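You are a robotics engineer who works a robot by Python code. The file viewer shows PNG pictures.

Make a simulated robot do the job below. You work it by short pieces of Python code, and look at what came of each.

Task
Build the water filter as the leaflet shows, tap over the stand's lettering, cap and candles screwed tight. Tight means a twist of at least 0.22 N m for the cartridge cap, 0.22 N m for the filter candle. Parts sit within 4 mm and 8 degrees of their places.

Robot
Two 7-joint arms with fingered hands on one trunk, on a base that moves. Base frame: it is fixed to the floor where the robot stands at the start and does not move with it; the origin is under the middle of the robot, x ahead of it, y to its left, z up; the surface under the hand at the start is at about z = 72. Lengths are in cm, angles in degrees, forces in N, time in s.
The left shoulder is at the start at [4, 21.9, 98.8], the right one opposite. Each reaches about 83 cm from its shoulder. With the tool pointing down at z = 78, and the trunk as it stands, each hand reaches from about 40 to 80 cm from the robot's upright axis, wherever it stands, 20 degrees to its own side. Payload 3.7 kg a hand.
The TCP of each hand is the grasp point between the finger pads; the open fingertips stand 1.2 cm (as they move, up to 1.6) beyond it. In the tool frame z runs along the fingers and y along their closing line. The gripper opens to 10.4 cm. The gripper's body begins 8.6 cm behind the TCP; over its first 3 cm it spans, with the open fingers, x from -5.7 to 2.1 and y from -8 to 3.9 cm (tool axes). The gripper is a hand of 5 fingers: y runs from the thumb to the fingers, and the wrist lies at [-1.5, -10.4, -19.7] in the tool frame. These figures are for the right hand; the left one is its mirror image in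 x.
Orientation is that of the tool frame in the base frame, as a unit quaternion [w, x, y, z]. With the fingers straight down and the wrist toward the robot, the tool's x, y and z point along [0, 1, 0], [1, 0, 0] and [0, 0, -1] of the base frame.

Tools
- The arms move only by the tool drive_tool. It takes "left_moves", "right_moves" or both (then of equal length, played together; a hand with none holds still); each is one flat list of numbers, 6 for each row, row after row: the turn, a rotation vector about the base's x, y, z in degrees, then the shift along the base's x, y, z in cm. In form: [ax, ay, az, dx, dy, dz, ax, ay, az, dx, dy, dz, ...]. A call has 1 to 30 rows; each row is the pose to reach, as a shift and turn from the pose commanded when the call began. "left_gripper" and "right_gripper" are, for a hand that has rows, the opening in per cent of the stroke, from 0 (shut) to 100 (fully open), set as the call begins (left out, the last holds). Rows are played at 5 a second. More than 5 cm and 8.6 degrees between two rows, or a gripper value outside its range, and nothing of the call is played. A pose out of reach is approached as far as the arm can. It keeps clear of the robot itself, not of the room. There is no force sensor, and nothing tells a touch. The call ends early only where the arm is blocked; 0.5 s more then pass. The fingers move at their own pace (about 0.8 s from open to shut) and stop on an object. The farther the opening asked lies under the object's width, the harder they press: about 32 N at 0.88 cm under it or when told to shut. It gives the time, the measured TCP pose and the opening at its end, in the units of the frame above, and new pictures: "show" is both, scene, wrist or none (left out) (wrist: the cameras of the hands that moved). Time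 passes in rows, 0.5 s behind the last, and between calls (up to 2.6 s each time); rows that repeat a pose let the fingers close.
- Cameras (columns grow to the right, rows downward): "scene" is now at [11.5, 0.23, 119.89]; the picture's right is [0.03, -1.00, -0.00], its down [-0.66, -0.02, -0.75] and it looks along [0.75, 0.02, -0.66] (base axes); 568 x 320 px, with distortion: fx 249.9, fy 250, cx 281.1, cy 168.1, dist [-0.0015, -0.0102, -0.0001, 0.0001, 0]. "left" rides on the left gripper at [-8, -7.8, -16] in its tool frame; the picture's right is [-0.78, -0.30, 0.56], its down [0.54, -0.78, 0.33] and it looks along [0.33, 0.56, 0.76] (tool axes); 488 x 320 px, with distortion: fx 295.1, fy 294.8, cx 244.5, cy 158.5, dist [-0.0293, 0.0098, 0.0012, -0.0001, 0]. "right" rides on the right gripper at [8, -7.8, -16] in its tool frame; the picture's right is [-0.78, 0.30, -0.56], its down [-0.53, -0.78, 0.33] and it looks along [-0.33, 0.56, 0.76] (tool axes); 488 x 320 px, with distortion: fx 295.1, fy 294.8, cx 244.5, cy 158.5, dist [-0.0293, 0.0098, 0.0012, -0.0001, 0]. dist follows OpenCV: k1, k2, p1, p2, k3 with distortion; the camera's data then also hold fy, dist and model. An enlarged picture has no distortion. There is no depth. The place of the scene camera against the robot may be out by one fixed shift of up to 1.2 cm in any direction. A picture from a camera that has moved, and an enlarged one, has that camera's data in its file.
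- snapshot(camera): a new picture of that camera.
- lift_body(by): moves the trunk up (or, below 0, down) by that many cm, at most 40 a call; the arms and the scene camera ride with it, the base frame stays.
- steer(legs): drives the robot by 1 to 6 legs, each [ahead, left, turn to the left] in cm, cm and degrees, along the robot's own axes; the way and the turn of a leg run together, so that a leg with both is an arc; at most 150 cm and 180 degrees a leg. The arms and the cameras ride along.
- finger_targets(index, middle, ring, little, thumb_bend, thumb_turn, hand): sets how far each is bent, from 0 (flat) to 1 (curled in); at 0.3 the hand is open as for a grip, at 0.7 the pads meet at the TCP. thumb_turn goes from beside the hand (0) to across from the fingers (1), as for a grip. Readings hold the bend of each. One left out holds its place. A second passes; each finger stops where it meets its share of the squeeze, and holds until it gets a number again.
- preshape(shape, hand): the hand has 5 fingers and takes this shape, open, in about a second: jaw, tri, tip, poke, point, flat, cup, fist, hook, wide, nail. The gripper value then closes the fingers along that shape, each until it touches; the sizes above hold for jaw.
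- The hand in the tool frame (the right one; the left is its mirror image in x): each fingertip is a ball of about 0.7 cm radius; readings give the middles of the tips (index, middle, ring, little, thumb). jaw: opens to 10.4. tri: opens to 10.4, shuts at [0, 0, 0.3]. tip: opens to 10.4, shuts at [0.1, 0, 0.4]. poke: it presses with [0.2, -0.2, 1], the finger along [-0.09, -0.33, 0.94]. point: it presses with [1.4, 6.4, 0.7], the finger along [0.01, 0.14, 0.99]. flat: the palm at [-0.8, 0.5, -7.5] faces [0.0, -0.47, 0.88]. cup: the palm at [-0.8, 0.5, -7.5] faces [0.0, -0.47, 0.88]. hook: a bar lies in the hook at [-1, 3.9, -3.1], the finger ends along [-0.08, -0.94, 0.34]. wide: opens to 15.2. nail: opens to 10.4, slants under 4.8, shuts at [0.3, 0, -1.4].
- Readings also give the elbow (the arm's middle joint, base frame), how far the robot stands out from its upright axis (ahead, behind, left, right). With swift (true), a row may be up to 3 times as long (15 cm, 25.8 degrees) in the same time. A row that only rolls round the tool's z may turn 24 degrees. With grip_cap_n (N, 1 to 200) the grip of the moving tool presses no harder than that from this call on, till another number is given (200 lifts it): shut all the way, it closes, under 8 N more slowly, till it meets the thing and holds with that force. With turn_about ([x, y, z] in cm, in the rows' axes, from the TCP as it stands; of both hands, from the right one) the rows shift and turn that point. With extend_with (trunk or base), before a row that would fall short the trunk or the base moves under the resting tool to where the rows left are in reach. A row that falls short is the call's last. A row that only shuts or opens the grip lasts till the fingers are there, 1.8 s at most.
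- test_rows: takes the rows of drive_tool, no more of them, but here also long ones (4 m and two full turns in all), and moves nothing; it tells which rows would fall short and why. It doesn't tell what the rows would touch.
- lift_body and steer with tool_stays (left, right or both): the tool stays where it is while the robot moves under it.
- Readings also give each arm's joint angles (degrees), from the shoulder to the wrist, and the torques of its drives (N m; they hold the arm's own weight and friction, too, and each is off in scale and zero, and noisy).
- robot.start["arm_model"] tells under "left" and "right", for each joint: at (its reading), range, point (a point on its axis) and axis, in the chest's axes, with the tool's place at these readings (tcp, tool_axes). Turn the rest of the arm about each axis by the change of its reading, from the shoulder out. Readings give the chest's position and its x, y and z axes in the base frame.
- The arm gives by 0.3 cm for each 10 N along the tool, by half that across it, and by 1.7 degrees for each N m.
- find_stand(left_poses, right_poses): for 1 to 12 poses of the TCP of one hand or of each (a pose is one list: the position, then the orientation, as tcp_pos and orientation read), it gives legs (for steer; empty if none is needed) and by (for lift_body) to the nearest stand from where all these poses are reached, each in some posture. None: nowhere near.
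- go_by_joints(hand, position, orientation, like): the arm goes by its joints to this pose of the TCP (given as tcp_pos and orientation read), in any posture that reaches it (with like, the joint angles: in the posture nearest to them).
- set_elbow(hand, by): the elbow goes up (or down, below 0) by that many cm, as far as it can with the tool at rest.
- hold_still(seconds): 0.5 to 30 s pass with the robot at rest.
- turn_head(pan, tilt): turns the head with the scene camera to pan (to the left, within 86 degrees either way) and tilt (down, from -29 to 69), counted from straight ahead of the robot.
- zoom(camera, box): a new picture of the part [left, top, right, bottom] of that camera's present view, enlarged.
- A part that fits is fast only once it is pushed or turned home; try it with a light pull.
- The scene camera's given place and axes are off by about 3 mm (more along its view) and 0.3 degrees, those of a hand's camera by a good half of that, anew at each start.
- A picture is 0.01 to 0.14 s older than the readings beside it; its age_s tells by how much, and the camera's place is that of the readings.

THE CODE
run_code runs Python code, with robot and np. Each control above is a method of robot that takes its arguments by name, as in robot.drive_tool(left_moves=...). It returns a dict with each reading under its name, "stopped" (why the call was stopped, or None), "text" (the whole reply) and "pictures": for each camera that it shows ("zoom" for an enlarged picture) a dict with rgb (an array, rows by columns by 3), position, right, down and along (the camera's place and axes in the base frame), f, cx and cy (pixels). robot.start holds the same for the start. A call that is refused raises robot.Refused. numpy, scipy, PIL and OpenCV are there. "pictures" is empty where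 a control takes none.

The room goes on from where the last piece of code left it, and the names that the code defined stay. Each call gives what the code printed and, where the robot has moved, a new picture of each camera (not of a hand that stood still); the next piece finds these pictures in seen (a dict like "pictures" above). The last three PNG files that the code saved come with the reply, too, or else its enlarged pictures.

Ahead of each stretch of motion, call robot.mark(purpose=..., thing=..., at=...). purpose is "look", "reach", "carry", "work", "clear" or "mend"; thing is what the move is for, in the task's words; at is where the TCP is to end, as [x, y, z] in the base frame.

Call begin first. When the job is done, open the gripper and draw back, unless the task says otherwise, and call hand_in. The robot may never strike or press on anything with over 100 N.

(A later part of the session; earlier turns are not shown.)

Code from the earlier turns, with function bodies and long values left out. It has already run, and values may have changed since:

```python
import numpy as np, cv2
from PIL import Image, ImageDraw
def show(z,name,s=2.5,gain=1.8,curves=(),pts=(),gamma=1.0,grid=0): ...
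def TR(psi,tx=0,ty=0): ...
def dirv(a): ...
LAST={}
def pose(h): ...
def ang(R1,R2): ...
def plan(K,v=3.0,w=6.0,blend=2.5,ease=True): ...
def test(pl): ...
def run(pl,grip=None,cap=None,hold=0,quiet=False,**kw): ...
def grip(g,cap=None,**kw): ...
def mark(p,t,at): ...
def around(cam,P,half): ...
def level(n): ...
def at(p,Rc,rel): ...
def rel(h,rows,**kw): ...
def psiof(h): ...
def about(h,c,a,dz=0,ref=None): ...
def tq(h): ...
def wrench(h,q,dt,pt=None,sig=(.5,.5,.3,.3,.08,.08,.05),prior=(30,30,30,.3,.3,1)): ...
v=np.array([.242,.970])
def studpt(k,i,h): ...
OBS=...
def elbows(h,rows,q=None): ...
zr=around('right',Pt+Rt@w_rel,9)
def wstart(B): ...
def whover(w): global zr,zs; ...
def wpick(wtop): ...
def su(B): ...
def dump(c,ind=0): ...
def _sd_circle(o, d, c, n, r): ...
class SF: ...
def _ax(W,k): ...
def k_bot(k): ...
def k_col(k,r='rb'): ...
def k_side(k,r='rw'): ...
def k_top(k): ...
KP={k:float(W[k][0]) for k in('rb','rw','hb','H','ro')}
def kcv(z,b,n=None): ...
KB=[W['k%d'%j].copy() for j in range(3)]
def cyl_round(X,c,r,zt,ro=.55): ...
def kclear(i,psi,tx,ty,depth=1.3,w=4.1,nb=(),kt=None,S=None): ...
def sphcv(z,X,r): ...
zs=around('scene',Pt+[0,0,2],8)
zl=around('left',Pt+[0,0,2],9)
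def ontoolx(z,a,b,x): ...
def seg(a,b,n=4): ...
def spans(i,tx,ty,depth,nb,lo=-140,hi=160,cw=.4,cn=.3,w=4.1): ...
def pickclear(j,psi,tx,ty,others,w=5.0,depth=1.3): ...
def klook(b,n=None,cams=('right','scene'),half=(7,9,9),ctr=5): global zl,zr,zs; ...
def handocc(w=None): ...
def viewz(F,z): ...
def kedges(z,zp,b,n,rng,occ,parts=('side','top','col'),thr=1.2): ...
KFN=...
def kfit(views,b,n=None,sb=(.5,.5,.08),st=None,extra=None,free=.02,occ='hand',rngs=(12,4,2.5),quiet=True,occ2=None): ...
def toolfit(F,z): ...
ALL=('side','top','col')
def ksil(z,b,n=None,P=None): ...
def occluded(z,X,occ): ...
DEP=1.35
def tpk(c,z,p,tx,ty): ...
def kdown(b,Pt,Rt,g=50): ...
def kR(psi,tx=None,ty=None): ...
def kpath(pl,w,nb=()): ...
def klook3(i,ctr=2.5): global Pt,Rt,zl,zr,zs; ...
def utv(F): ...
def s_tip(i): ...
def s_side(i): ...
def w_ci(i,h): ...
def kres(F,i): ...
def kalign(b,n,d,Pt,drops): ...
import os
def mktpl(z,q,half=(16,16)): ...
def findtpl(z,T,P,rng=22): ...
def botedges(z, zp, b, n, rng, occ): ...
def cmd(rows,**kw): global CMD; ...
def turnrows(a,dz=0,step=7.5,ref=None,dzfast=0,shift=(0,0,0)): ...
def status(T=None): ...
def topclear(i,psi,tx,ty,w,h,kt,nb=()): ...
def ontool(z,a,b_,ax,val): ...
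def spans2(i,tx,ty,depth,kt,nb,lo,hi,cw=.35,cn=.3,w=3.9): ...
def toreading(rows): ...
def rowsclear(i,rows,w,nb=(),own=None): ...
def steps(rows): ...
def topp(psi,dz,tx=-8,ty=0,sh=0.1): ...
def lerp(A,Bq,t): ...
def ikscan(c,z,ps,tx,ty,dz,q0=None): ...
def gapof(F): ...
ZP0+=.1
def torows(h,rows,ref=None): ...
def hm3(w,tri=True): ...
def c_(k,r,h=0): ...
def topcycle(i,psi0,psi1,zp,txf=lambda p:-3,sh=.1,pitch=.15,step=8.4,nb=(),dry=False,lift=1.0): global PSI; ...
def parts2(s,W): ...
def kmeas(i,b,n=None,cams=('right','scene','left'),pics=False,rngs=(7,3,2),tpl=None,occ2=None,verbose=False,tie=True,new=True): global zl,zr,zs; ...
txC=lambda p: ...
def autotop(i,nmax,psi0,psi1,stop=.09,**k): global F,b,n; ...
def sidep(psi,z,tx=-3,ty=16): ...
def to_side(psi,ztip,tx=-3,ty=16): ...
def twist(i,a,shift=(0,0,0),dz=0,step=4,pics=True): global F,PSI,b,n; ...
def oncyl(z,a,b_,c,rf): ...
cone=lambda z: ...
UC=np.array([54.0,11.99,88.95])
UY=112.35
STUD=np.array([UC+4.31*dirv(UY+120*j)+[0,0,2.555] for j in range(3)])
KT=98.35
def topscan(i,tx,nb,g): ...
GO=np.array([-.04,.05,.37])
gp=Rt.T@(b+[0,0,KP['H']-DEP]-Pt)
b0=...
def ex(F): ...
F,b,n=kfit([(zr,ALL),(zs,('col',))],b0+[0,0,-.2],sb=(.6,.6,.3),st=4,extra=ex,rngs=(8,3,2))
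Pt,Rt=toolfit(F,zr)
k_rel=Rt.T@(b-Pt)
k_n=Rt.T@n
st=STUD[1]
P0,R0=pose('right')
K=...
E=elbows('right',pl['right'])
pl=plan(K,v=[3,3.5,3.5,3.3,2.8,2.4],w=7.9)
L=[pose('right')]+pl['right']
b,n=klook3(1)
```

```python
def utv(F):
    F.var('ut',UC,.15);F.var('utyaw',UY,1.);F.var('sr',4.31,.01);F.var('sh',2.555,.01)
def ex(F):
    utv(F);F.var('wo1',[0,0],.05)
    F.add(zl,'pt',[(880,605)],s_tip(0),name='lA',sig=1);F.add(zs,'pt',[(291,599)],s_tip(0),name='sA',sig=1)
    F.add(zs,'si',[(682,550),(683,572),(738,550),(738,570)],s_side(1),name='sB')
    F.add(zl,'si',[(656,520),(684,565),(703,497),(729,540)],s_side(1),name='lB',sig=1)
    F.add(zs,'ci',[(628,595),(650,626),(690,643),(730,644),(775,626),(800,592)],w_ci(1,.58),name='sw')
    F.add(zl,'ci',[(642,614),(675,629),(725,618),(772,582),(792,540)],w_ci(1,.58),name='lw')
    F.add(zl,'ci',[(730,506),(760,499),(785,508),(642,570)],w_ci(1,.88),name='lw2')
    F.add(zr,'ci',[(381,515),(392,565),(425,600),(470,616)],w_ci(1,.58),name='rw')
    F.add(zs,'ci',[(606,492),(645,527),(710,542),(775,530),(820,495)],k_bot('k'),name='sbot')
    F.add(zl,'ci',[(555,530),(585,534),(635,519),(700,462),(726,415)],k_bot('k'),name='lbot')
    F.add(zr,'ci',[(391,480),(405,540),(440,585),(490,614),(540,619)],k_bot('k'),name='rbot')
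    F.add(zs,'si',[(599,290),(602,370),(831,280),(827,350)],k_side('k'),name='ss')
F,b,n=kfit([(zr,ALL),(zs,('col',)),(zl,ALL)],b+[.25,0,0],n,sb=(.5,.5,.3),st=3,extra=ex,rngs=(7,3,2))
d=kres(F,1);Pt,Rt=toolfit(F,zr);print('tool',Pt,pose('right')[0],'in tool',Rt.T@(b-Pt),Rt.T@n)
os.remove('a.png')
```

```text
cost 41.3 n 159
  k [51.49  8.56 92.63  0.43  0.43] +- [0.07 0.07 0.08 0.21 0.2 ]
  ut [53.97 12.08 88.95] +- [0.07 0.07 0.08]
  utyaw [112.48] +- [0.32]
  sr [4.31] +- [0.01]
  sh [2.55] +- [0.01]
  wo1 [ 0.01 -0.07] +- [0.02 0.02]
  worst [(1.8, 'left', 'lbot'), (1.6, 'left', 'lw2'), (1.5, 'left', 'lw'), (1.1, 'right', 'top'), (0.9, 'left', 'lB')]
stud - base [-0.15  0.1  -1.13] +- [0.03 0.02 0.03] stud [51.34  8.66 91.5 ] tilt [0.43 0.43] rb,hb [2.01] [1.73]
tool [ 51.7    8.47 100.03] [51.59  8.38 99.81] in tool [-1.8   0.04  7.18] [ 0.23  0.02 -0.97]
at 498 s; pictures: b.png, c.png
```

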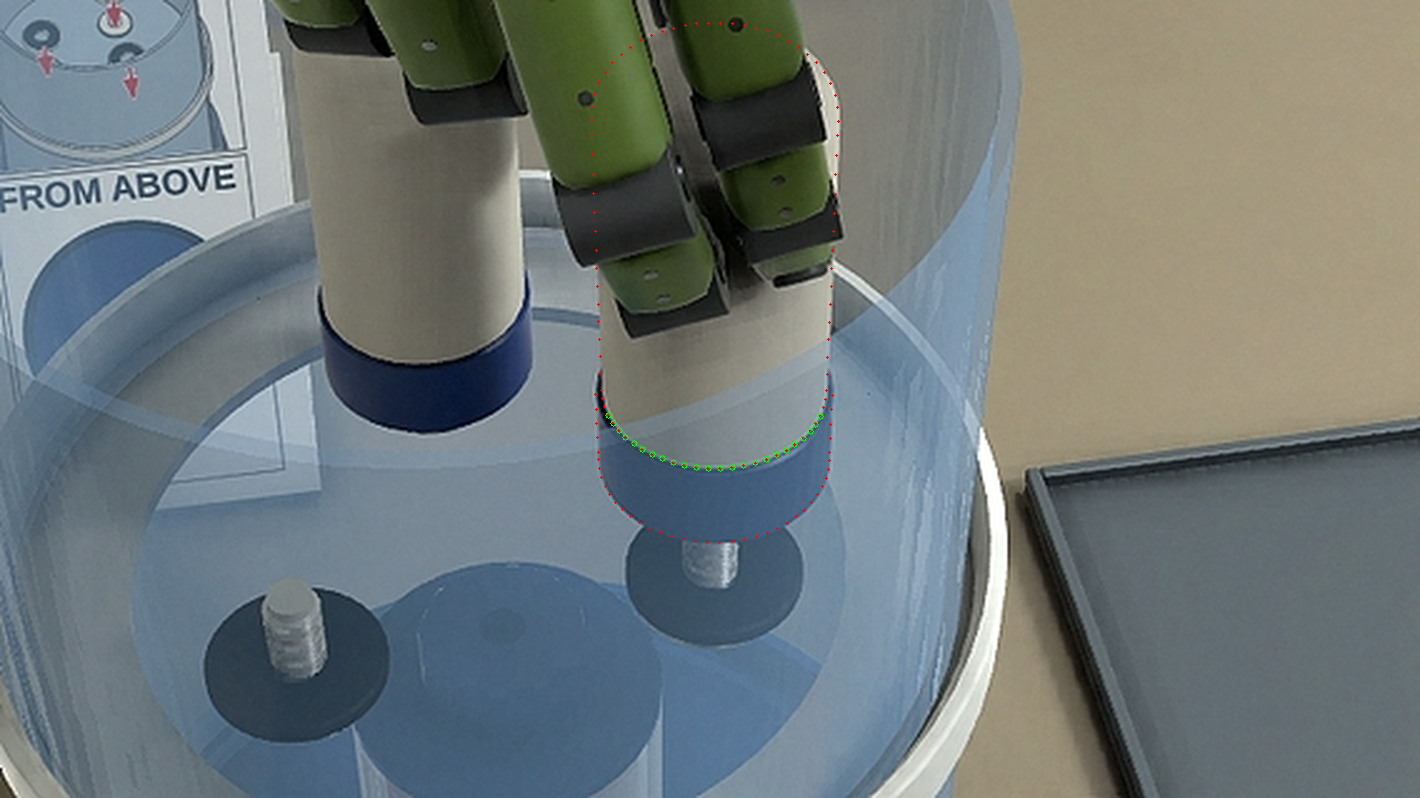

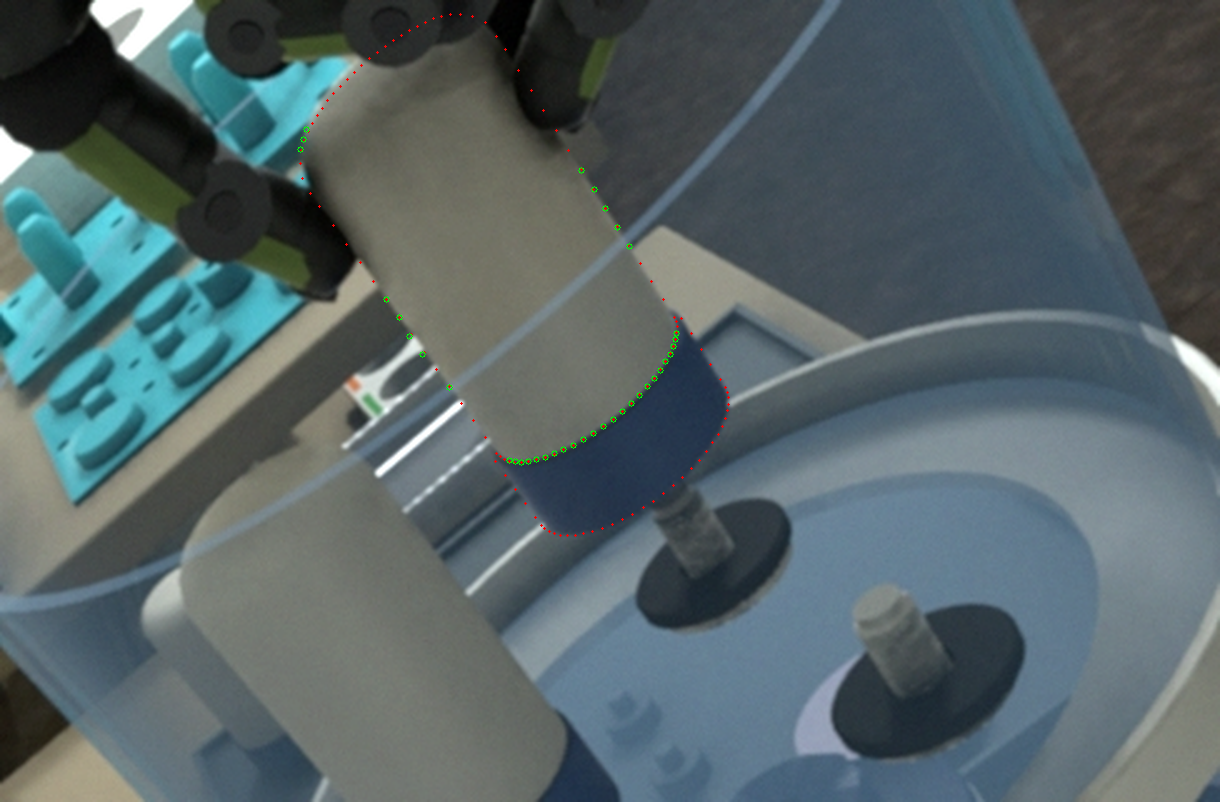

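```python
TPL=[('left',0,mktpl(zl,(880,605))),('scene',0,mktpl(zs,(291,599)))]
UC=F.W['ut'].copy();UY=float(F.W['utyaw'][0]);STUD=np.array([UC+4.31*dirv(UY+120*j)+[0,0,2.555] for j in range(3)])
k_rel=Rt.T@(b-Pt);k_n=Rt.T@n
CMD=[Pt.copy(),Rt.copy()];T0=np.array(tq('right'))
def kset(b,n,d):
    Q=level(n);C0=tuple(CMD);E=(b+[d[0],d[1],0]+Q@(C0[0]-b),Q@C0[1]);h=-d[2]
    rows=[lerp(C0,E,.6),E,E,E,E,E,E];dz=[.15,.45,h-.25,h,h+.25,h+.5,h+.65]
    r=cmd([(p-[0,0,z],q) for (p,q),z in zip(rows,dz)]);w=wrench('right',LAST['right_joint angles'],np.array(tq('right'))-T0,pt=(0,0,.37))[0];print('wrench',np.round(w,1))
    if w[2]<-5: print('met something');return False
    C0=tuple(CMD);r=cmd([(C0[0]-[0,0,z],C0[1]) for z in(.3,.6,.8)]);print('wrench',np.round(wrench('right',LAST['right_joint angles'],np.array(tq('right'))-T0,pt=(0,0,.37))[0],1));status();return True
kset(b,n,d)
def tmeas(G0,act,pics=(),rngs=(8,3,2),verbose=False,free=False,ctr=None):
    """G0: {stud: gap guess}; fits the tank and its candles"""
    global zr,zs,zl,UC,UY,STUD
    c=np.r_[STUD[act][:2],STUD[act][2]+2.5];c2=(c+np.r_[UC[:2],c[2]])/2;zr=around('right',c+[0,0,2],7.5);zs=around('scene',c2-[0,0,.7],12);zl=around('left',c2,11.5)
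    Z_={'right':zr,'scene':zs,'left':zl};hocc=handocc();found=[]
    for cam,j,T in TPL:
        if j in G0: continue
        p,sc=findtpl(Z_[cam],T,STUD[j])
        if sc>.75: found.append((cam,j,p))
    bs={j:np.r_[STUD[j][:2],UC[2]+.85+g] for j,g in G0.items()};ns={j:None for j in G0};F0=None;b0=dict(bs)
    import io,contextlib
    for it,rng in enumerate(rngs):
        F=SF();utv(F);F.S['utyaw'][:]=3;F.S['ut'][:]=[.3,.3,.06]
        for k in KP: F.var(k,KP[k],.015)
        for j in G0: F.var('k%d'%j,[*b0[j],0,0],np.array([.5,.5,.3,3,3]))
        for cam,j,p in found: F.add(Z_[cam],'pt',[p],s_tip(j),sc=1,sig=.4,name='tip%d'%j)
        def xtra(W):
            o=[]
            for j in G0:
                k=W['k%d'%j];s=10 if(free and j==act) else 1
                o+=[*((k[:2]-studpt('ut',j,'sh')(W)[:2])/.015/s),*(k[3:]/.25/s)]
                if j!=act: o.append((k[2]-W['ut'][2]-.85-G0[j])/.02)
            return np.array(o)
        F.xtra=xtra;E={c_:[] for c_ in Z_}
        for j in G0:
            oth=[np.array([[*(bs[m]+[0,0,h]),1.9] for h in np.arange(1,7.1,.75)]) for m in G0 if m!=j];occ=np.vstack([hocc]+oth)
            for cam,z in Z_.items():
                if cam=='right' and j!=act: continue
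                e=kedges(z,z if F0 is None else viewz(F0,z),bs[j],ns[j],rng,occ,('col',) if(cam=='scene' and it==0) else ('side','col') if cam=='scene' else ALL)
                for k,q in e.items():
                    if len(q)>2: F.add(z,KFN[k][0],q,KFN[k][1]('k%d'%j),sig=(.5 if k=='col' else .8)*max(1,len(q)/8)**.5,name=k+str(j),sc=1);E[cam].append(q)
        with contextlib.redirect_stdout(io.StringIO()) if not(verbose and it==len(rngs)-1) else contextlib.nullcontext(): W=F.solve(quiet=tuple(KP))
        for j in G0: bs[j],ns[j]=_ax(W,'k%d'%j)
        F0=F
    for cam,nm in zip(pics,'abc'):
        z=viewz(F,Z_[cam]);show(z,nm+'.png',curves=sum([kcv(z,bs[j],ns[j]) for j in G0],[]),gain=1.9);im=np.array(Image.open(nm+'.png'))
        for q in E[cam]:
            for p in q: cv2.circle(im,(int((p[0]+.5)*2.5),int((p[1]+.5)*2.5)),3,(0,255,0),1)
        Image.fromarray(im).save(nm+'.png')
    UC=W['ut'].copy();UY=float(W['utyaw'][0]);STUD=np.array([UC+4.31*dirv(UY+120*j)+[0,0,2.555] for j in range(3)]);g=float(bs[act][2]-UC[2]-.85)
    print('gap %.3f off %s lean %s | tank %s yaw %.1f tips %d | axis %s cost %.0f'%(g,np.round(bs[act][:2]-STUD[act][:2],2),np.round(W['k%d'%act][3:],1),np.round(UC,2),UY,len(found),np.round(STUD[act][:2],2),sum((p**2).sum() for p in F.parts(W))/2))
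    return F,g,bs[act],ns[act]
GC=.24
F,g,b,n=tmeas({2:GC,1:.73},1,pics=('scene','left'),free=True,verbose=True)
Pt,Rt=toolfit(F,zr);print(Pt,CMD[0],'grip pt',Rt.T@(b+n*(KP['H']-DEP)-Pt))
```

```text
wrench [-0.3  0.3 -0.5 -0.1 -0.   0.1]
wrench [-0.2  2.6 -9.5 -0.4  0.1  0.3]
 psi 159.7 pos [51.28  8.42 97.58] w 3.05 tips [[0.76, 2.26, 0.35], [-0.94, 2.11, 0.31], [-0.18, -2.29, 0.34]] 
 q [114.5, 8.1, -114.6, 65.3, 147.1, -113.3, -115.4] tq [12.15, -0.57, 3.78, -1.73, 0.28, 0.36, -0.17]
cost 17.1 n 215
  ut [53.92 12.11 88.97] +- [0.08 0.08 0.05]
  utyaw [112.37] +- [0.22]
  sr [4.31] +- [0.01]
  sh [2.55] +- [0.01]
  k2 [58.2  11.53 90.07 -0.04 -0.03] +- [0.08 0.08 0.05 0.19 0.22]
  k1 [51.3   8.7  90.47  0.11  0.12] +- [0.08 0.08 0.05 0.34 0.27]
  worst [(0.9, 'left', 'top1'), (0.7, 'scene', 'side2'), (0.7, 'right', 'top1'), (0.6, 'left', 'side1'), (0.5, 'scene', 'tip0')]
gap 0.656 off [0.01 0.  ] lean [0.1 0.1] | tank [53.92 12.11 88.97] yaw 112.4 tips 2 | axis [51.29  8.7 ] cost 13
[51.38  8.56 97.72] [51.49  8.52 97.45] grip pt [-0.19  0.11  0.26]
at 500 s; pictures: scene, right, a.png, b.png
```

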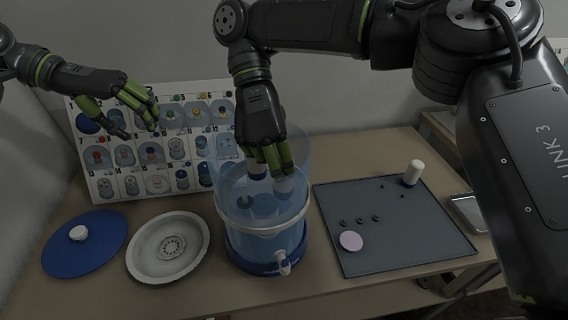

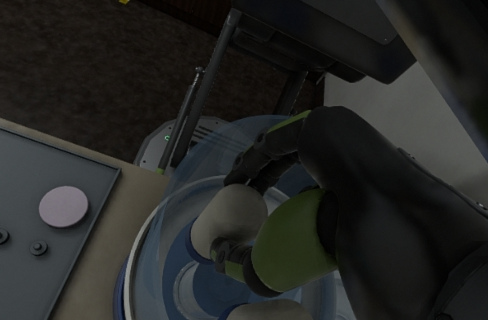

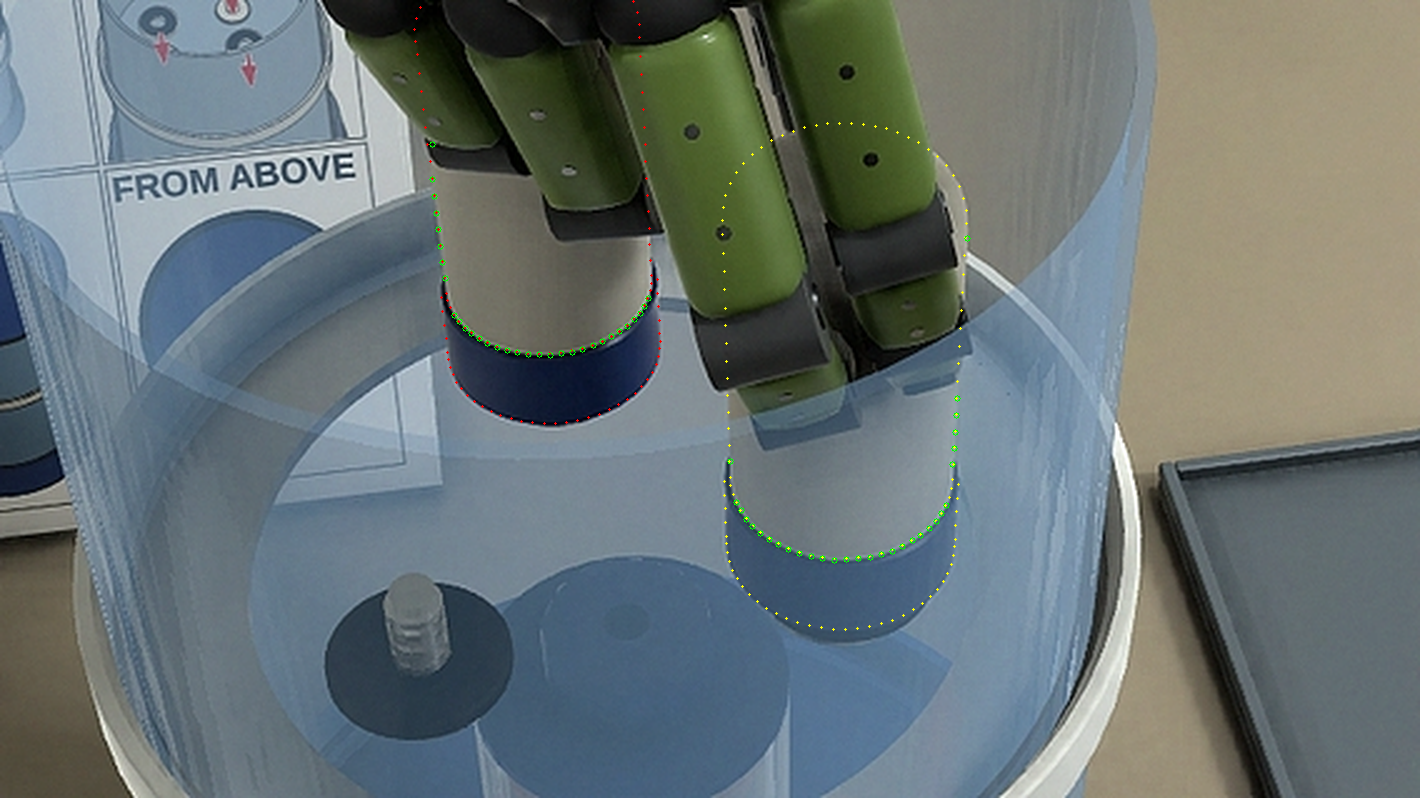

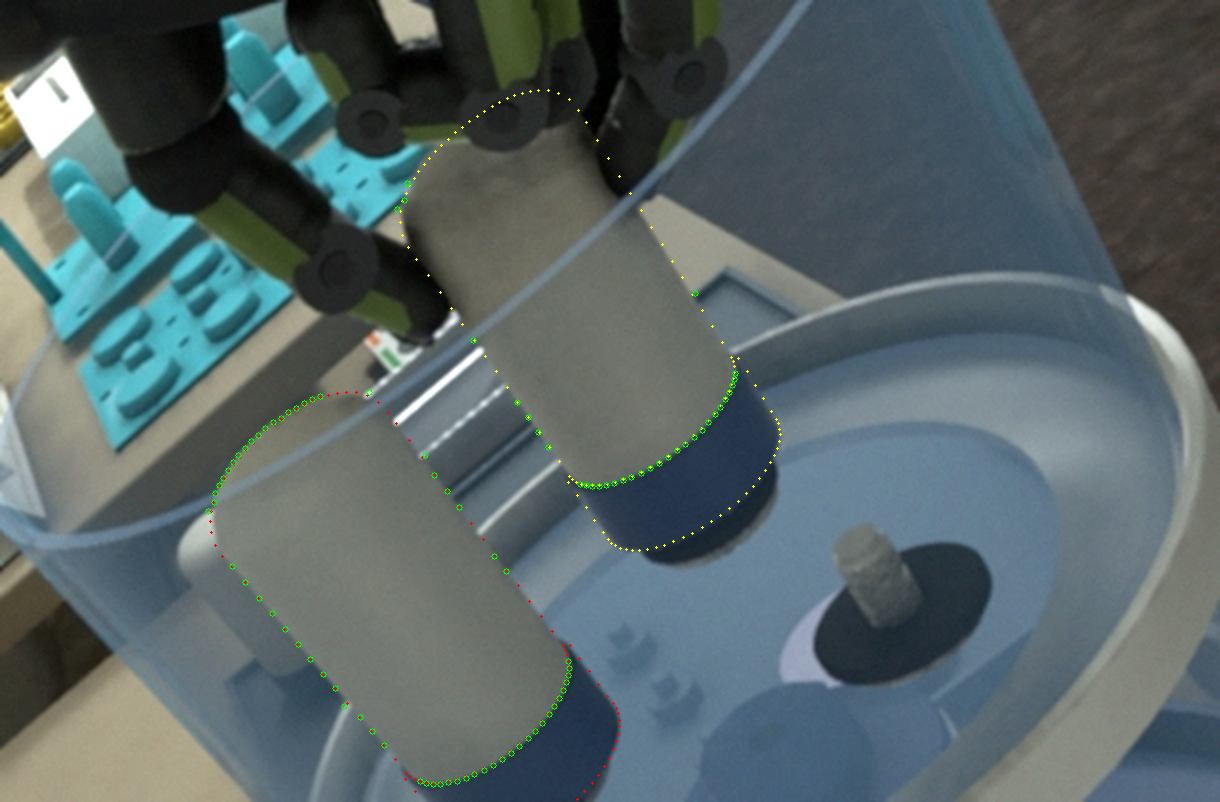

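```python
AX=np.array([51.36,8.67,0]);PSI=159.7;GAPS=[g]
rows=turnrows(-52,-.02,dzfast=.1);t=test({'right':toreading(rows)});print(t[:22],rowsclear(1,[(p+[0,0,.3],q) for p,q in rows],3.1,(2,)),rowsclear(1,[(rows[-1][0]+[0,0,.3],rows[-1][1])],4.2,(2,)));assert t.startswith('every')
mark('work','filter candle',rows[-1][0])
r=cmd(rows);PSI-=52;status()
F,g,b,n=tmeas({2:GC,1:g},1,pics=('scene',));GAPS.append(g)
def TPt(p,z,tx=-8.5,sh=.1): R=TR(p,tx,0);o=R@(GO+[0,sh,0]);return np.array([AX[0]-o[0],AX[1]-o[1],z]),R
def to_top(psi,zp,first=27):
    C0=tuple(CMD);r1=[(C0[0]+[0,0,.35],C0[1])]
    for f,dz in((.1,1.2),(.3,2.2),(.6,3.0),(.85,3.35),(1,3.45)): r1.append(about('right',AX,first*f,dz,C0))
    E1=r1[-1];E2=TPt(psi,zp+1.15);n_=max(3,int(np.ceil(ang(E1[1],E2[1])/7.8))+1);w=np.ones(n_);w[0]=w[-1]=.55;s=np.cumsum(w)/w.sum()
    return r1,[lerp(E1,E2,t) for t in s]+[TPt(psi,zp+.65)]
def toprows(psi0,psi1,zp,pitch=.14,step=8.35):
    n=int(np.ceil((abs(psi0-psi1)-2.2*step)/step))+4;w=np.ones(n);w[0]=w[-1]=.35;w[1]=w[-2]=.75;s=np.cumsum(w)/w.sum()
    return [TPt(psi0,zp+.25)]+[TPt(psi0+(psi1-psi0)*t,zp-pitch*(psi0-psi1)/360*t+(.08 if j==0 else 0)) for j,t in enumerate(s)]
AX=np.array([51.33,8.65,0]);ZPB=ZP0+.05
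r1,r2=to_top(148,ZPB+g,first=22);fw=toprows(148,-72,ZPB+g)
print(len(r1),len(r2),len(fw),steps(r1+r2+fw),rowsclear(1,r1,4.2,(2,),own=KT+g-GC),rowsclear(1,r2,1.1,(2,),own=KT+g-GC),rowsclear(1,[(p+[0,0,.3],q) for p,q in fw],1.1,(2,)))
print(test({'right':toreading(r1[-1:]+r2+fw[::2]+fw[-1:])})[:300])
```

```text
every row is in reach
 [1.2, 1.5, 1.8, 1.9, 1.5, 1.2, 0.9, 0.7, 0.6] [0.2]
 psi 108.1 pos [51.23  8.54 97.66] w 3.05 tips [[0.79, 2.09, 0.43], [-0.94, 2.11, 0.31], [-0.06, -2.29, 0.17]] 
 q [106.8, 27.6, -99.5, 77.3, 144.8, -91.3, -67.7] tq [13.7, -0.85, 4.98, -0.83, 0.37, 0.28, -0.09]
gap 0.659 off [0.01 0.01] lean [ 0.1 -0.1] | tank [53.93 12.17 88.94] yaw 112.1 tips 2 | axis [51.28  8.77] cost 15
6 5 30 (np.float64(1.0), np.float64(8.1)) [-0.1, -0.1, 0.3, 0.9, 1.2, 1.2] [0.8, 0.8, 0.7, 0.7, 0.2] [2.0, 2.0, 2.2, 1.9, 1.6, 1.4, 1.2, 1.0, 0.8, 0.7, 0.6, 0.6, 0.6, 0.5, 0.6, 0.6, 0.7, 0.8, 1.0, 1.1, 1.4, 1.6, 1.8, 1.8, 1.7, 1.4, 1.2, 1.0, 0.9, 0.8]
every row is in reach
right fingertips at the last pose, as now bent (base frame): [[52.6, 7.0, 99.3], [51.0, 6.4, 99.4], [48.4, 9.3, 105.8], [47.2, 9.1, 106.4], [50.4, 10.9, 98.9]]
at 502 s; pictures: scene, right, a.png
```

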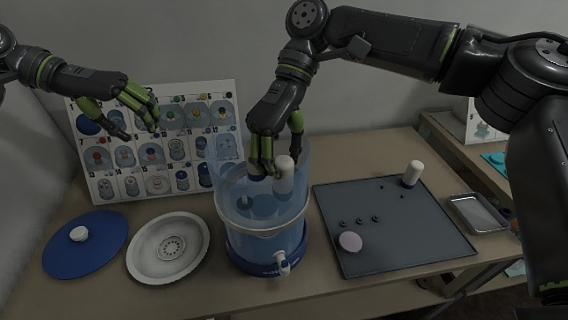

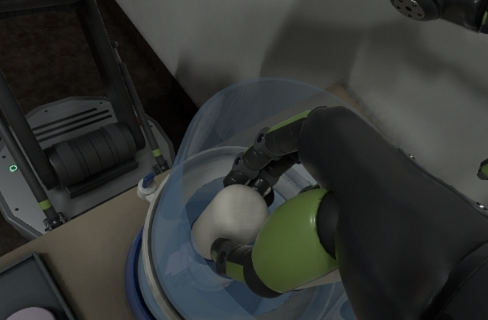

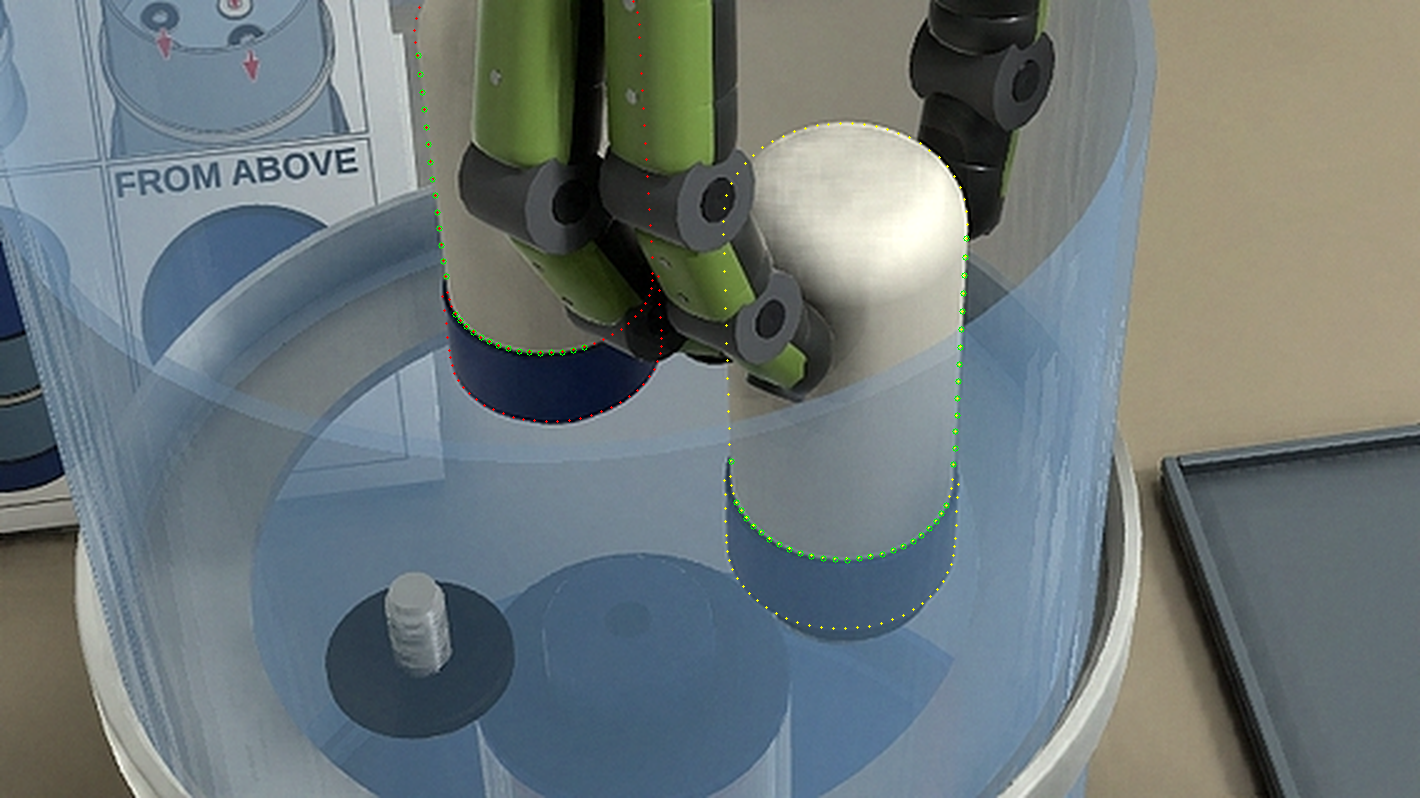

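```python
Pt,Rt=toolfit(F,zr);gpc=CMD[0]+CMD[1]@np.array([-.08,.08,.37]);print('cmd grip pt',gpc,'axis',STUD[1],'true tool',Pt,'cmd',CMD[0])
AX=np.array([51.31,8.70,0]);sh_=np.r_[(AX-gpc)[:2],0]*.8;print(sh_)
r1,r2=to_top(148,ZPB+g,first=22);r1=[(p+sh_,q) for p,q in r1];fw=toprows(148,-72,ZPB+g)
print(steps(r1+r2+fw),rowsclear(1,r1,4.05,(2,)),rowsclear(1,r1,4.05,(2,),own=KT+g-GC))
mark('reach','filter candle',r2[-1][0])
r=cmd(r1,right_gripper=40);r=cmd(r2,right_gripper=11);PSI=148;status()
mark('work','filter candle',fw[-1][0]);r=cmd(fw);PSI=-72;status()
F,g,b,n=tmeas({2:GC,1:g-.08},1,pics=('scene','left'));GAPS.append(g)
```

```text
cmd grip pt [51.29  8.55 97.15] axis [51.28  8.77 91.49] true tool [51.19  8.61 97.75] cmd [51.33  8.47 97.53]
[0.01 0.12 0.  ]
(np.float64(1.0), np.float64(8.1)) [0.3, 0.5, 0.8, 1.3, 1.6, 1.7] [-0.0, -0.0, 0.3, 0.9, 1.2, 1.3]
 psi 148.2 pos [ 51.35   8.59 100.26] w 1.1 tips [[0.76, 0.72, 0.23], [-0.92, 0.64, 0.1], [0.07, -0.22, -0.07]] 
 q [103.0, 19.6, -90.0, 66.2, 144.0, -113.7, -101.6] tq [16.36, -0.51, 5.78, -0.8, 0.79, -0.11, 0.03]
 psi -71.8 pos [51.25  8.85 99.98] w 1.1 tips [[0.79, 1.18, 0.42], [-0.93, 1.25, 0.26], [-0.09, -1.2, 0.29]] 
 q [138.7, 5.3, -118.7, 106.0, 105.4, -96.9, 139.4] tq [7.16, 1.38, 1.68, -1.78, 0.65, 0.01, -0.17]
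gap 0.599 off [0.01 0.  ] lean [-0.1 -0. ] | tank [53.91 12.04 88.94] yaw 112.1 tips 2 | axis [51.27  8.63] cost 15
at 512 s; pictures: scene, right, a.png, b.png
```

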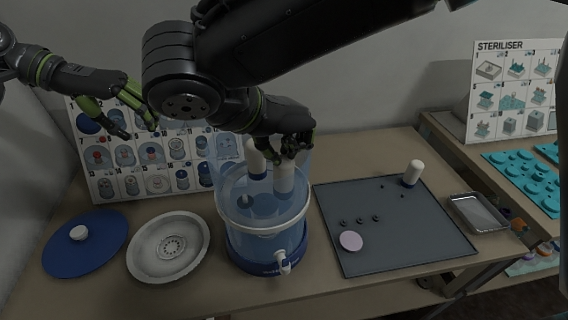

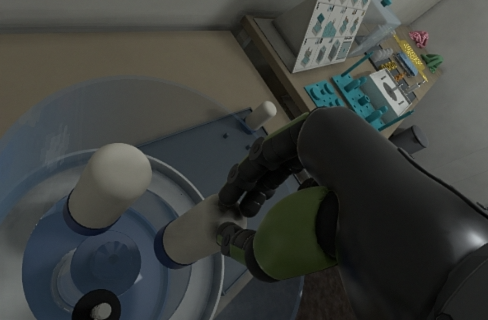

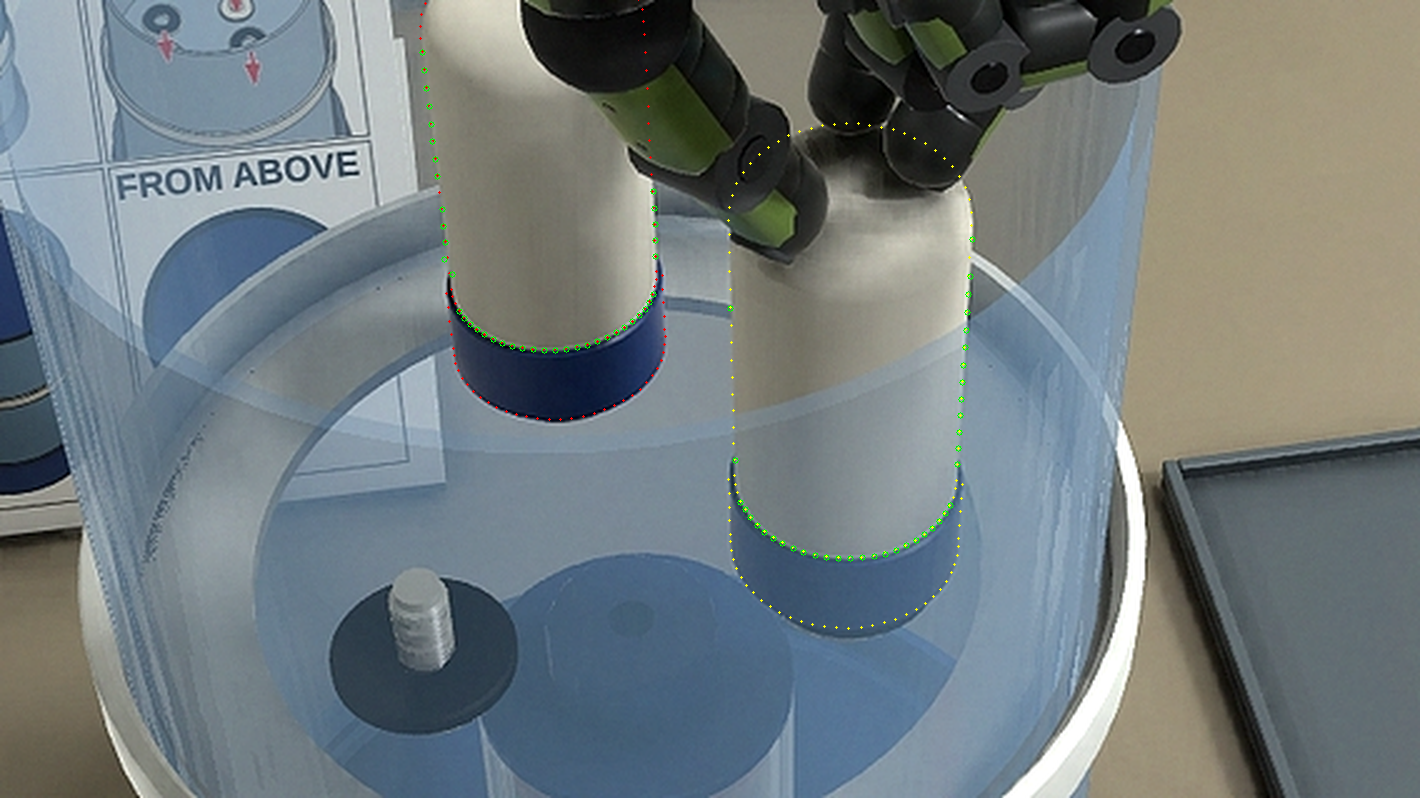

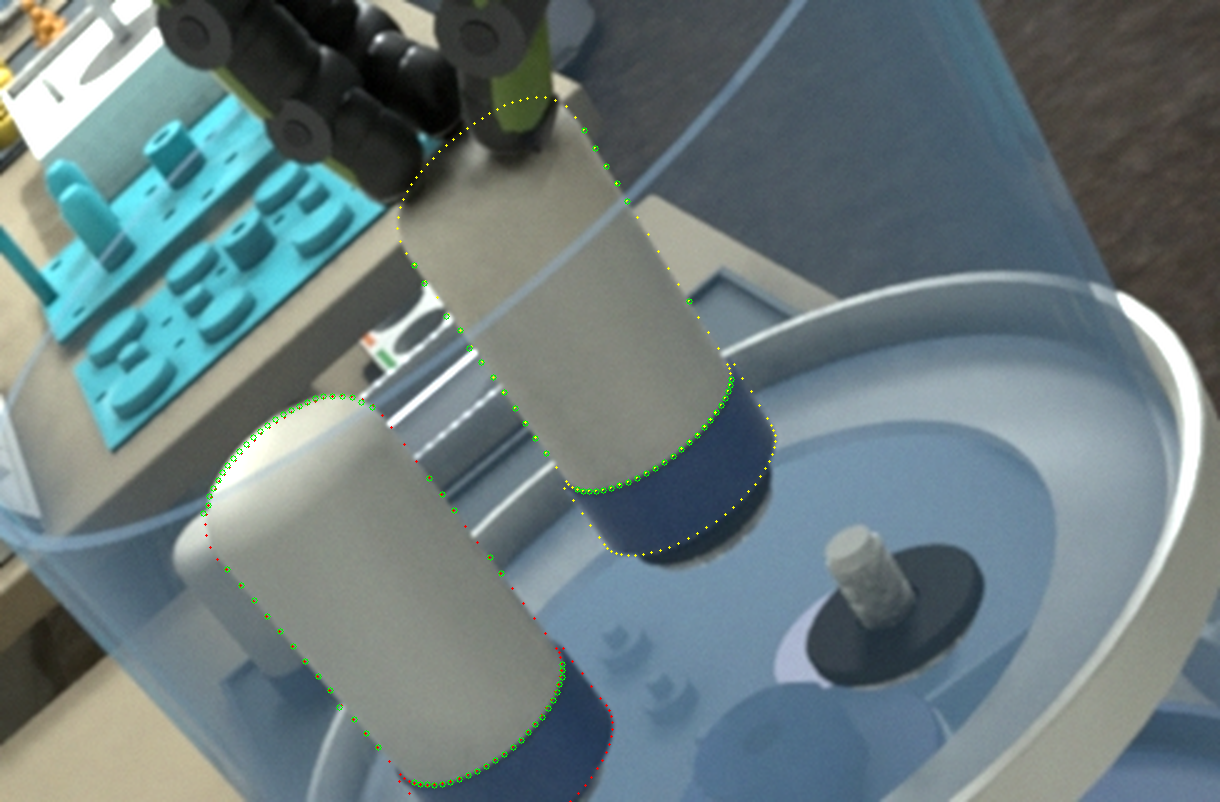

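```python
def topcyc(i,psi0,psi1,zp,lift=1.0,step=8.35):
    global PSI
    C0=tuple(CMD);a=psi0-PSI;n=int(np.ceil((abs(a)-2.2*step)/step))+4;w=np.ones(n);w[0]=w[-1]=.35;w[1]=w[-2]=.75;s=np.cumsum(w)/w.sum()
    dP=C0[0]-TPt(PSI,zp)[0];back=[(C0[0]+[0,0,.55],C0[1])]
    for j,t in enumerate(s):
        p,R=TPt(PSI+a*t,zp+lift-.35*np.clip((j-(n-3))/2,0,1));back.append((p+dP*max(0,1-j/6),R))
    fw=toprows(psi0,psi1,zp);assert steps(back+fw)[1]<8.6 and max(len(back),len(fw))<=30
    mark('reach','filter candle',back[-1][0]);r=cmd(back);assert not r['stopped'] and 'short' not in r['text'];PSI=psi0
    print(' back: psi %.1f'%psiof('right'),pose('right')[0],'cmd',CMD[0])
    mark('work','filter candle',fw[-1][0]);r=cmd(fw);assert not r['stopped'] and 'short' not in r['text'];PSI=psi1;status()
def autotop2(i,others,nmax,psi0,psi1,zp0,stop=.34):
    global F,g,b,n
    for _ in range(nmax):
        topcyc(i,psi0,psi1,zp0+g)
        F,g,b,n=tmeas({**others,i:g-.07},i);GAPS.append(g)
        if GAPS[-2]-g<.035 or g<stop: break
    print(np.round(GAPS,3));show(zs,'a.png',gain=2)
AX=np.array([51.32,8.6,0]);ZPB+=.05
autotop2(1,{2:GC},3,146,-76,ZPB)
```

```text
back: psi 146.4 [ 51.28   8.36 100.19] cmd [ 51.47   8.45 100.37]
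 psi -75.6 pos [51.15  8.79 99.86] w 1.12 tips [[0.86, 1.28, 0.4], [-0.82, 1.21, 0.37], [0.12, -1.25, 0.32]] 
 q [138.0, 4.4, -119.0, 104.2, 107.0, -98.7, 141.7] tq [7.22, 0.69, 2.86, -1.7, 0.95, 0.31, -0.18]
gap 0.516 off [ 0.01 -0.  ] lean [-0.2  0. ] | tank [54.01 11.84 88.95] yaw 112.5 tips 2 | axis [51.39  8.42] cost 27
 back: psi 146.3 [51.16  8.2  99.99] cmd [ 51.47   8.45 100.29]
 psi -75.7 pos [51.19  8.8  99.8 ] w 1.19 tips [[0.86, 1.28, 0.4], [-0.97, 1.07, 0.42], [-0.01, -1.31, 0.19]] 
 q [137.3, 4.9, -118.2, 104.4, 106.3, -99.4, 142.1] tq [8.39, 0.72, 3.38, -2.07, 0.67, 0.21, -0.11]
gap 0.440 off [0. 0.] lean [-0.2  0. ] | tank [53.88 11.83 88.96] yaw 112.1 tips 2 | axis [51.23  8.43] cost 28
 back: psi 146.5 [ 51.23   8.33 100.01] cmd [ 51.47   8.45 100.21]
 psi -75.5 pos [50.99  8.75 99.63] w 1.13 tips [[0.86, 1.28, 0.4], [-0.81, 1.32, 0.49], [0.14, -1.4, 0.33]] 
 q [136.7, 5.1, -117.9, 104.4, 106.2, -99.8, 142.3] tq [7.77, 1.18, 2.45, -3.0, -0.26, 0.7, 0.04]
gap 0.375 off [0.01 0.  ] lean [-0.1  0. ] | tank [54.02 12.07 88.97] yaw 111.6 tips 2 | axis [51.34  8.69] cost 13
[0.66 0.66 0.6  0.52 0.44 0.38]
at 551 s; pictures: scene, right, a.png
```

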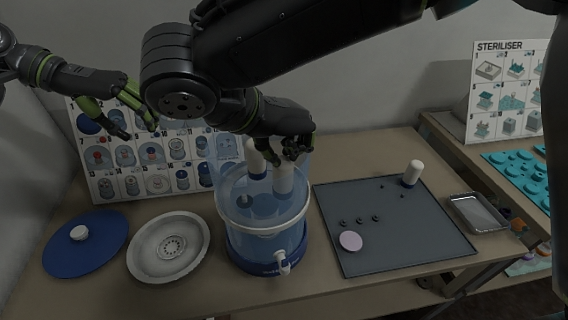

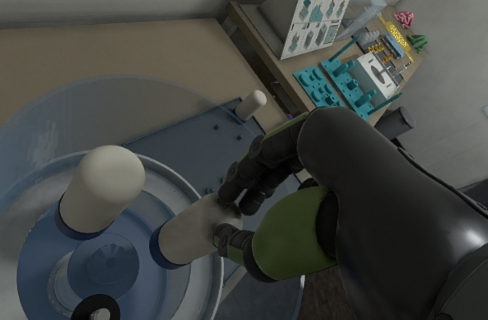

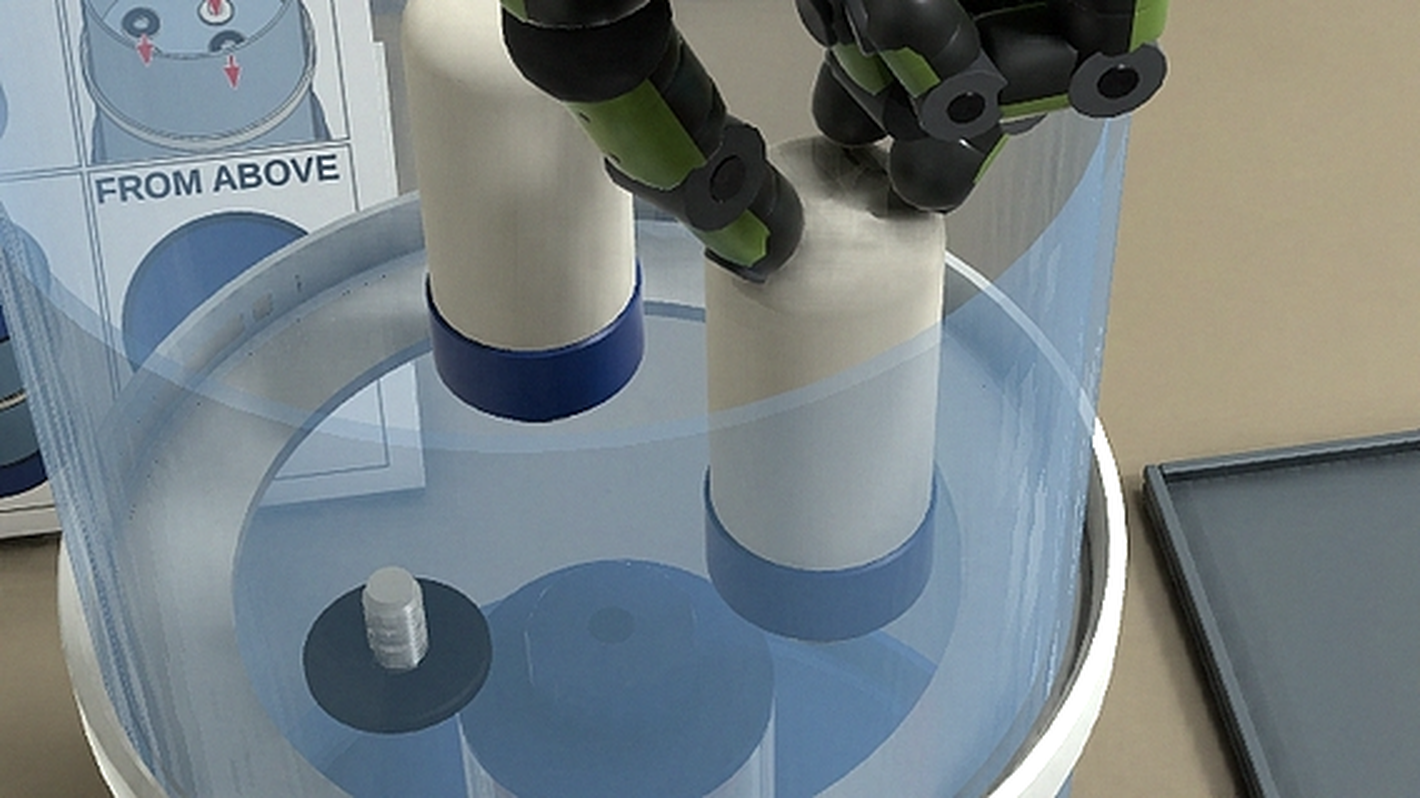

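```python
autotop2(1,{2:GC},1,146,-76,ZPB)
```

```text
back: psi 146.1 [ 51.35   8.28 100.12] cmd [ 51.47   8.45 100.15]
 psi -75.8 pos [51.41  8.6  99.62] w 1.16 tips [[0.86, 1.28, 0.4], [-0.88, 1.29, 0.36], [0.1, -1.27, 0.3]] 
 q [136.7, 4.8, -118.0, 103.9, 106.0, -100.1, 142.3] tq [7.61, 0.61, 3.3, -1.08, 1.06, 0.45, -0.1]
gap 0.279 off [-0.   -0.01] lean [-0.  0.] | tank [53.68 11.69 88.97] yaw 112.9 tips 2 | axis [51.08  8.25] cost 40
[0.66 0.66 0.6  0.52 0.44 0.38 0.28]
at 563 s; pictures: scene, a.png
```

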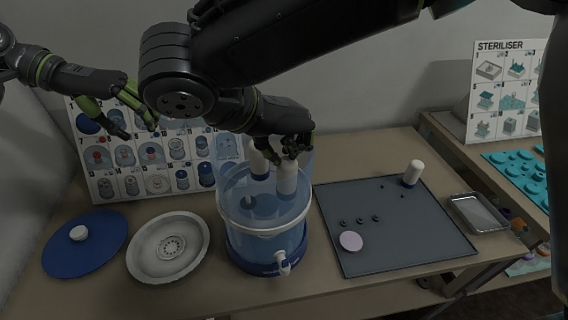

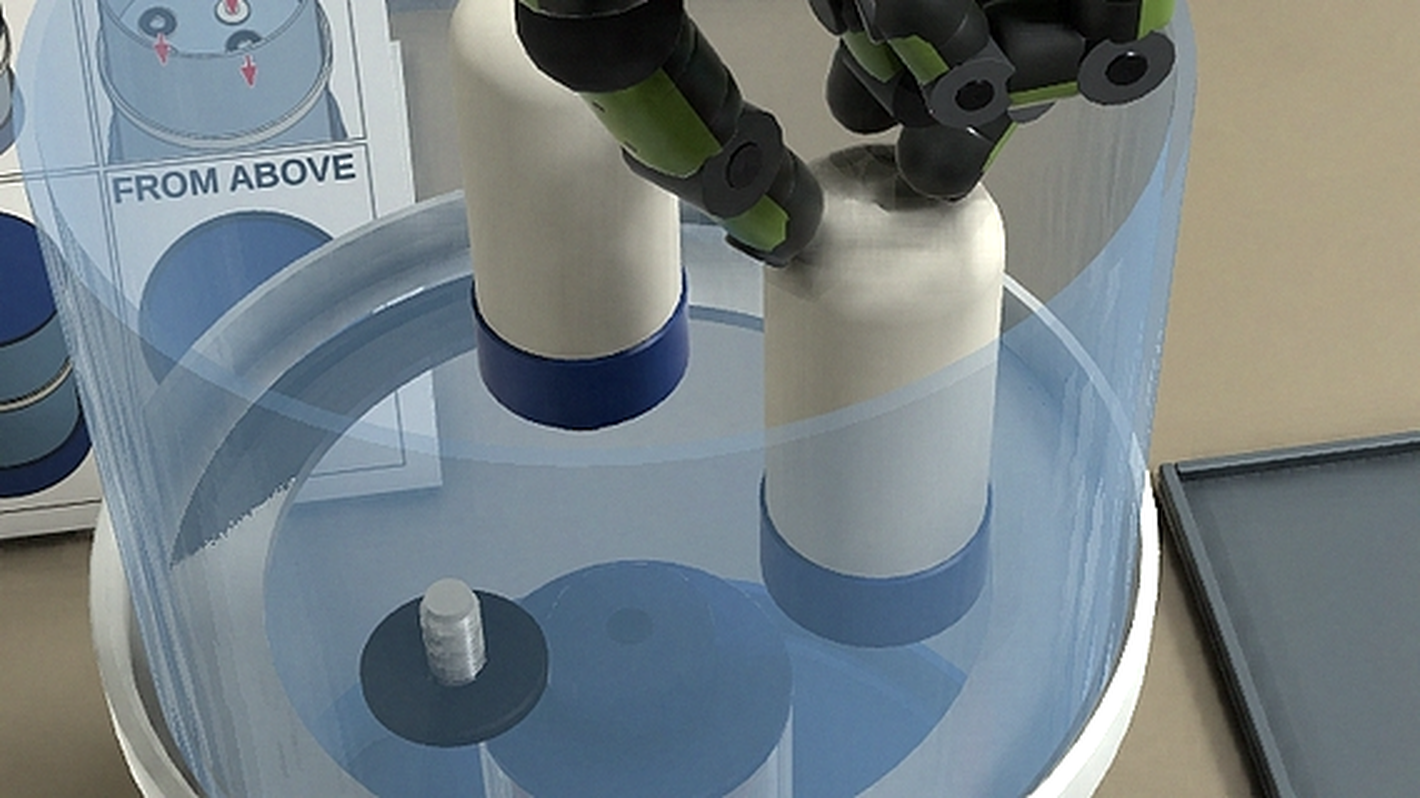

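```python
def swingback(psi0,lift=1.25,step=8.35):
    global PSI
    C0=tuple(CMD);a=psi0-PSI;n=int(np.ceil((abs(a)-2.2*step)/step))+4;w=np.ones(n);w[0]=w[-1]=.35;w[1]=w[-2]=.75;s=np.cumsum(w)/w.sum()
    rows=[(C0[0]+[0,0,.55],C0[1])]+[about('right',AX,a*t,lift,C0) for t in s];r=cmd(rows);PSI=psi0;status()
mark('reach','filter candle',[51.2,8.5,97.3])
swingback(134)
F,g,b,n=tmeas({2:GC,1:.28},1,pics=('scene','left'));GAPS.append(g)
Pt,Rt=toolfit(F,zr);print('true',Pt,'cmd',CMD[0])
```

```text
psi 134.2 pos [ 51.22   8.34 100.28] w 1.18 tips [[0.86, 1.28, 0.4], [-0.88, 1.29, 0.36], [0.1, -1.27, 0.3]] 
 q [102.0, 25.7, -87.5, 71.9, 144.3, -104.8, -90.4] tq [16.22, -0.39, 6.25, -0.77, 0.77, 0.0, 0.01]
gap 0.308 off [0.01 0.  ] lean [ 0.2 -0.2] | tank [53.62 11.64 88.94] yaw 112.8 tips 2 | axis [51.01  8.21] cost 27
true [ 51.28   8.4  100.65] cmd [ 51.43   8.43 100.66]
at 569 s; pictures: scene, right, a.png, b.png
```

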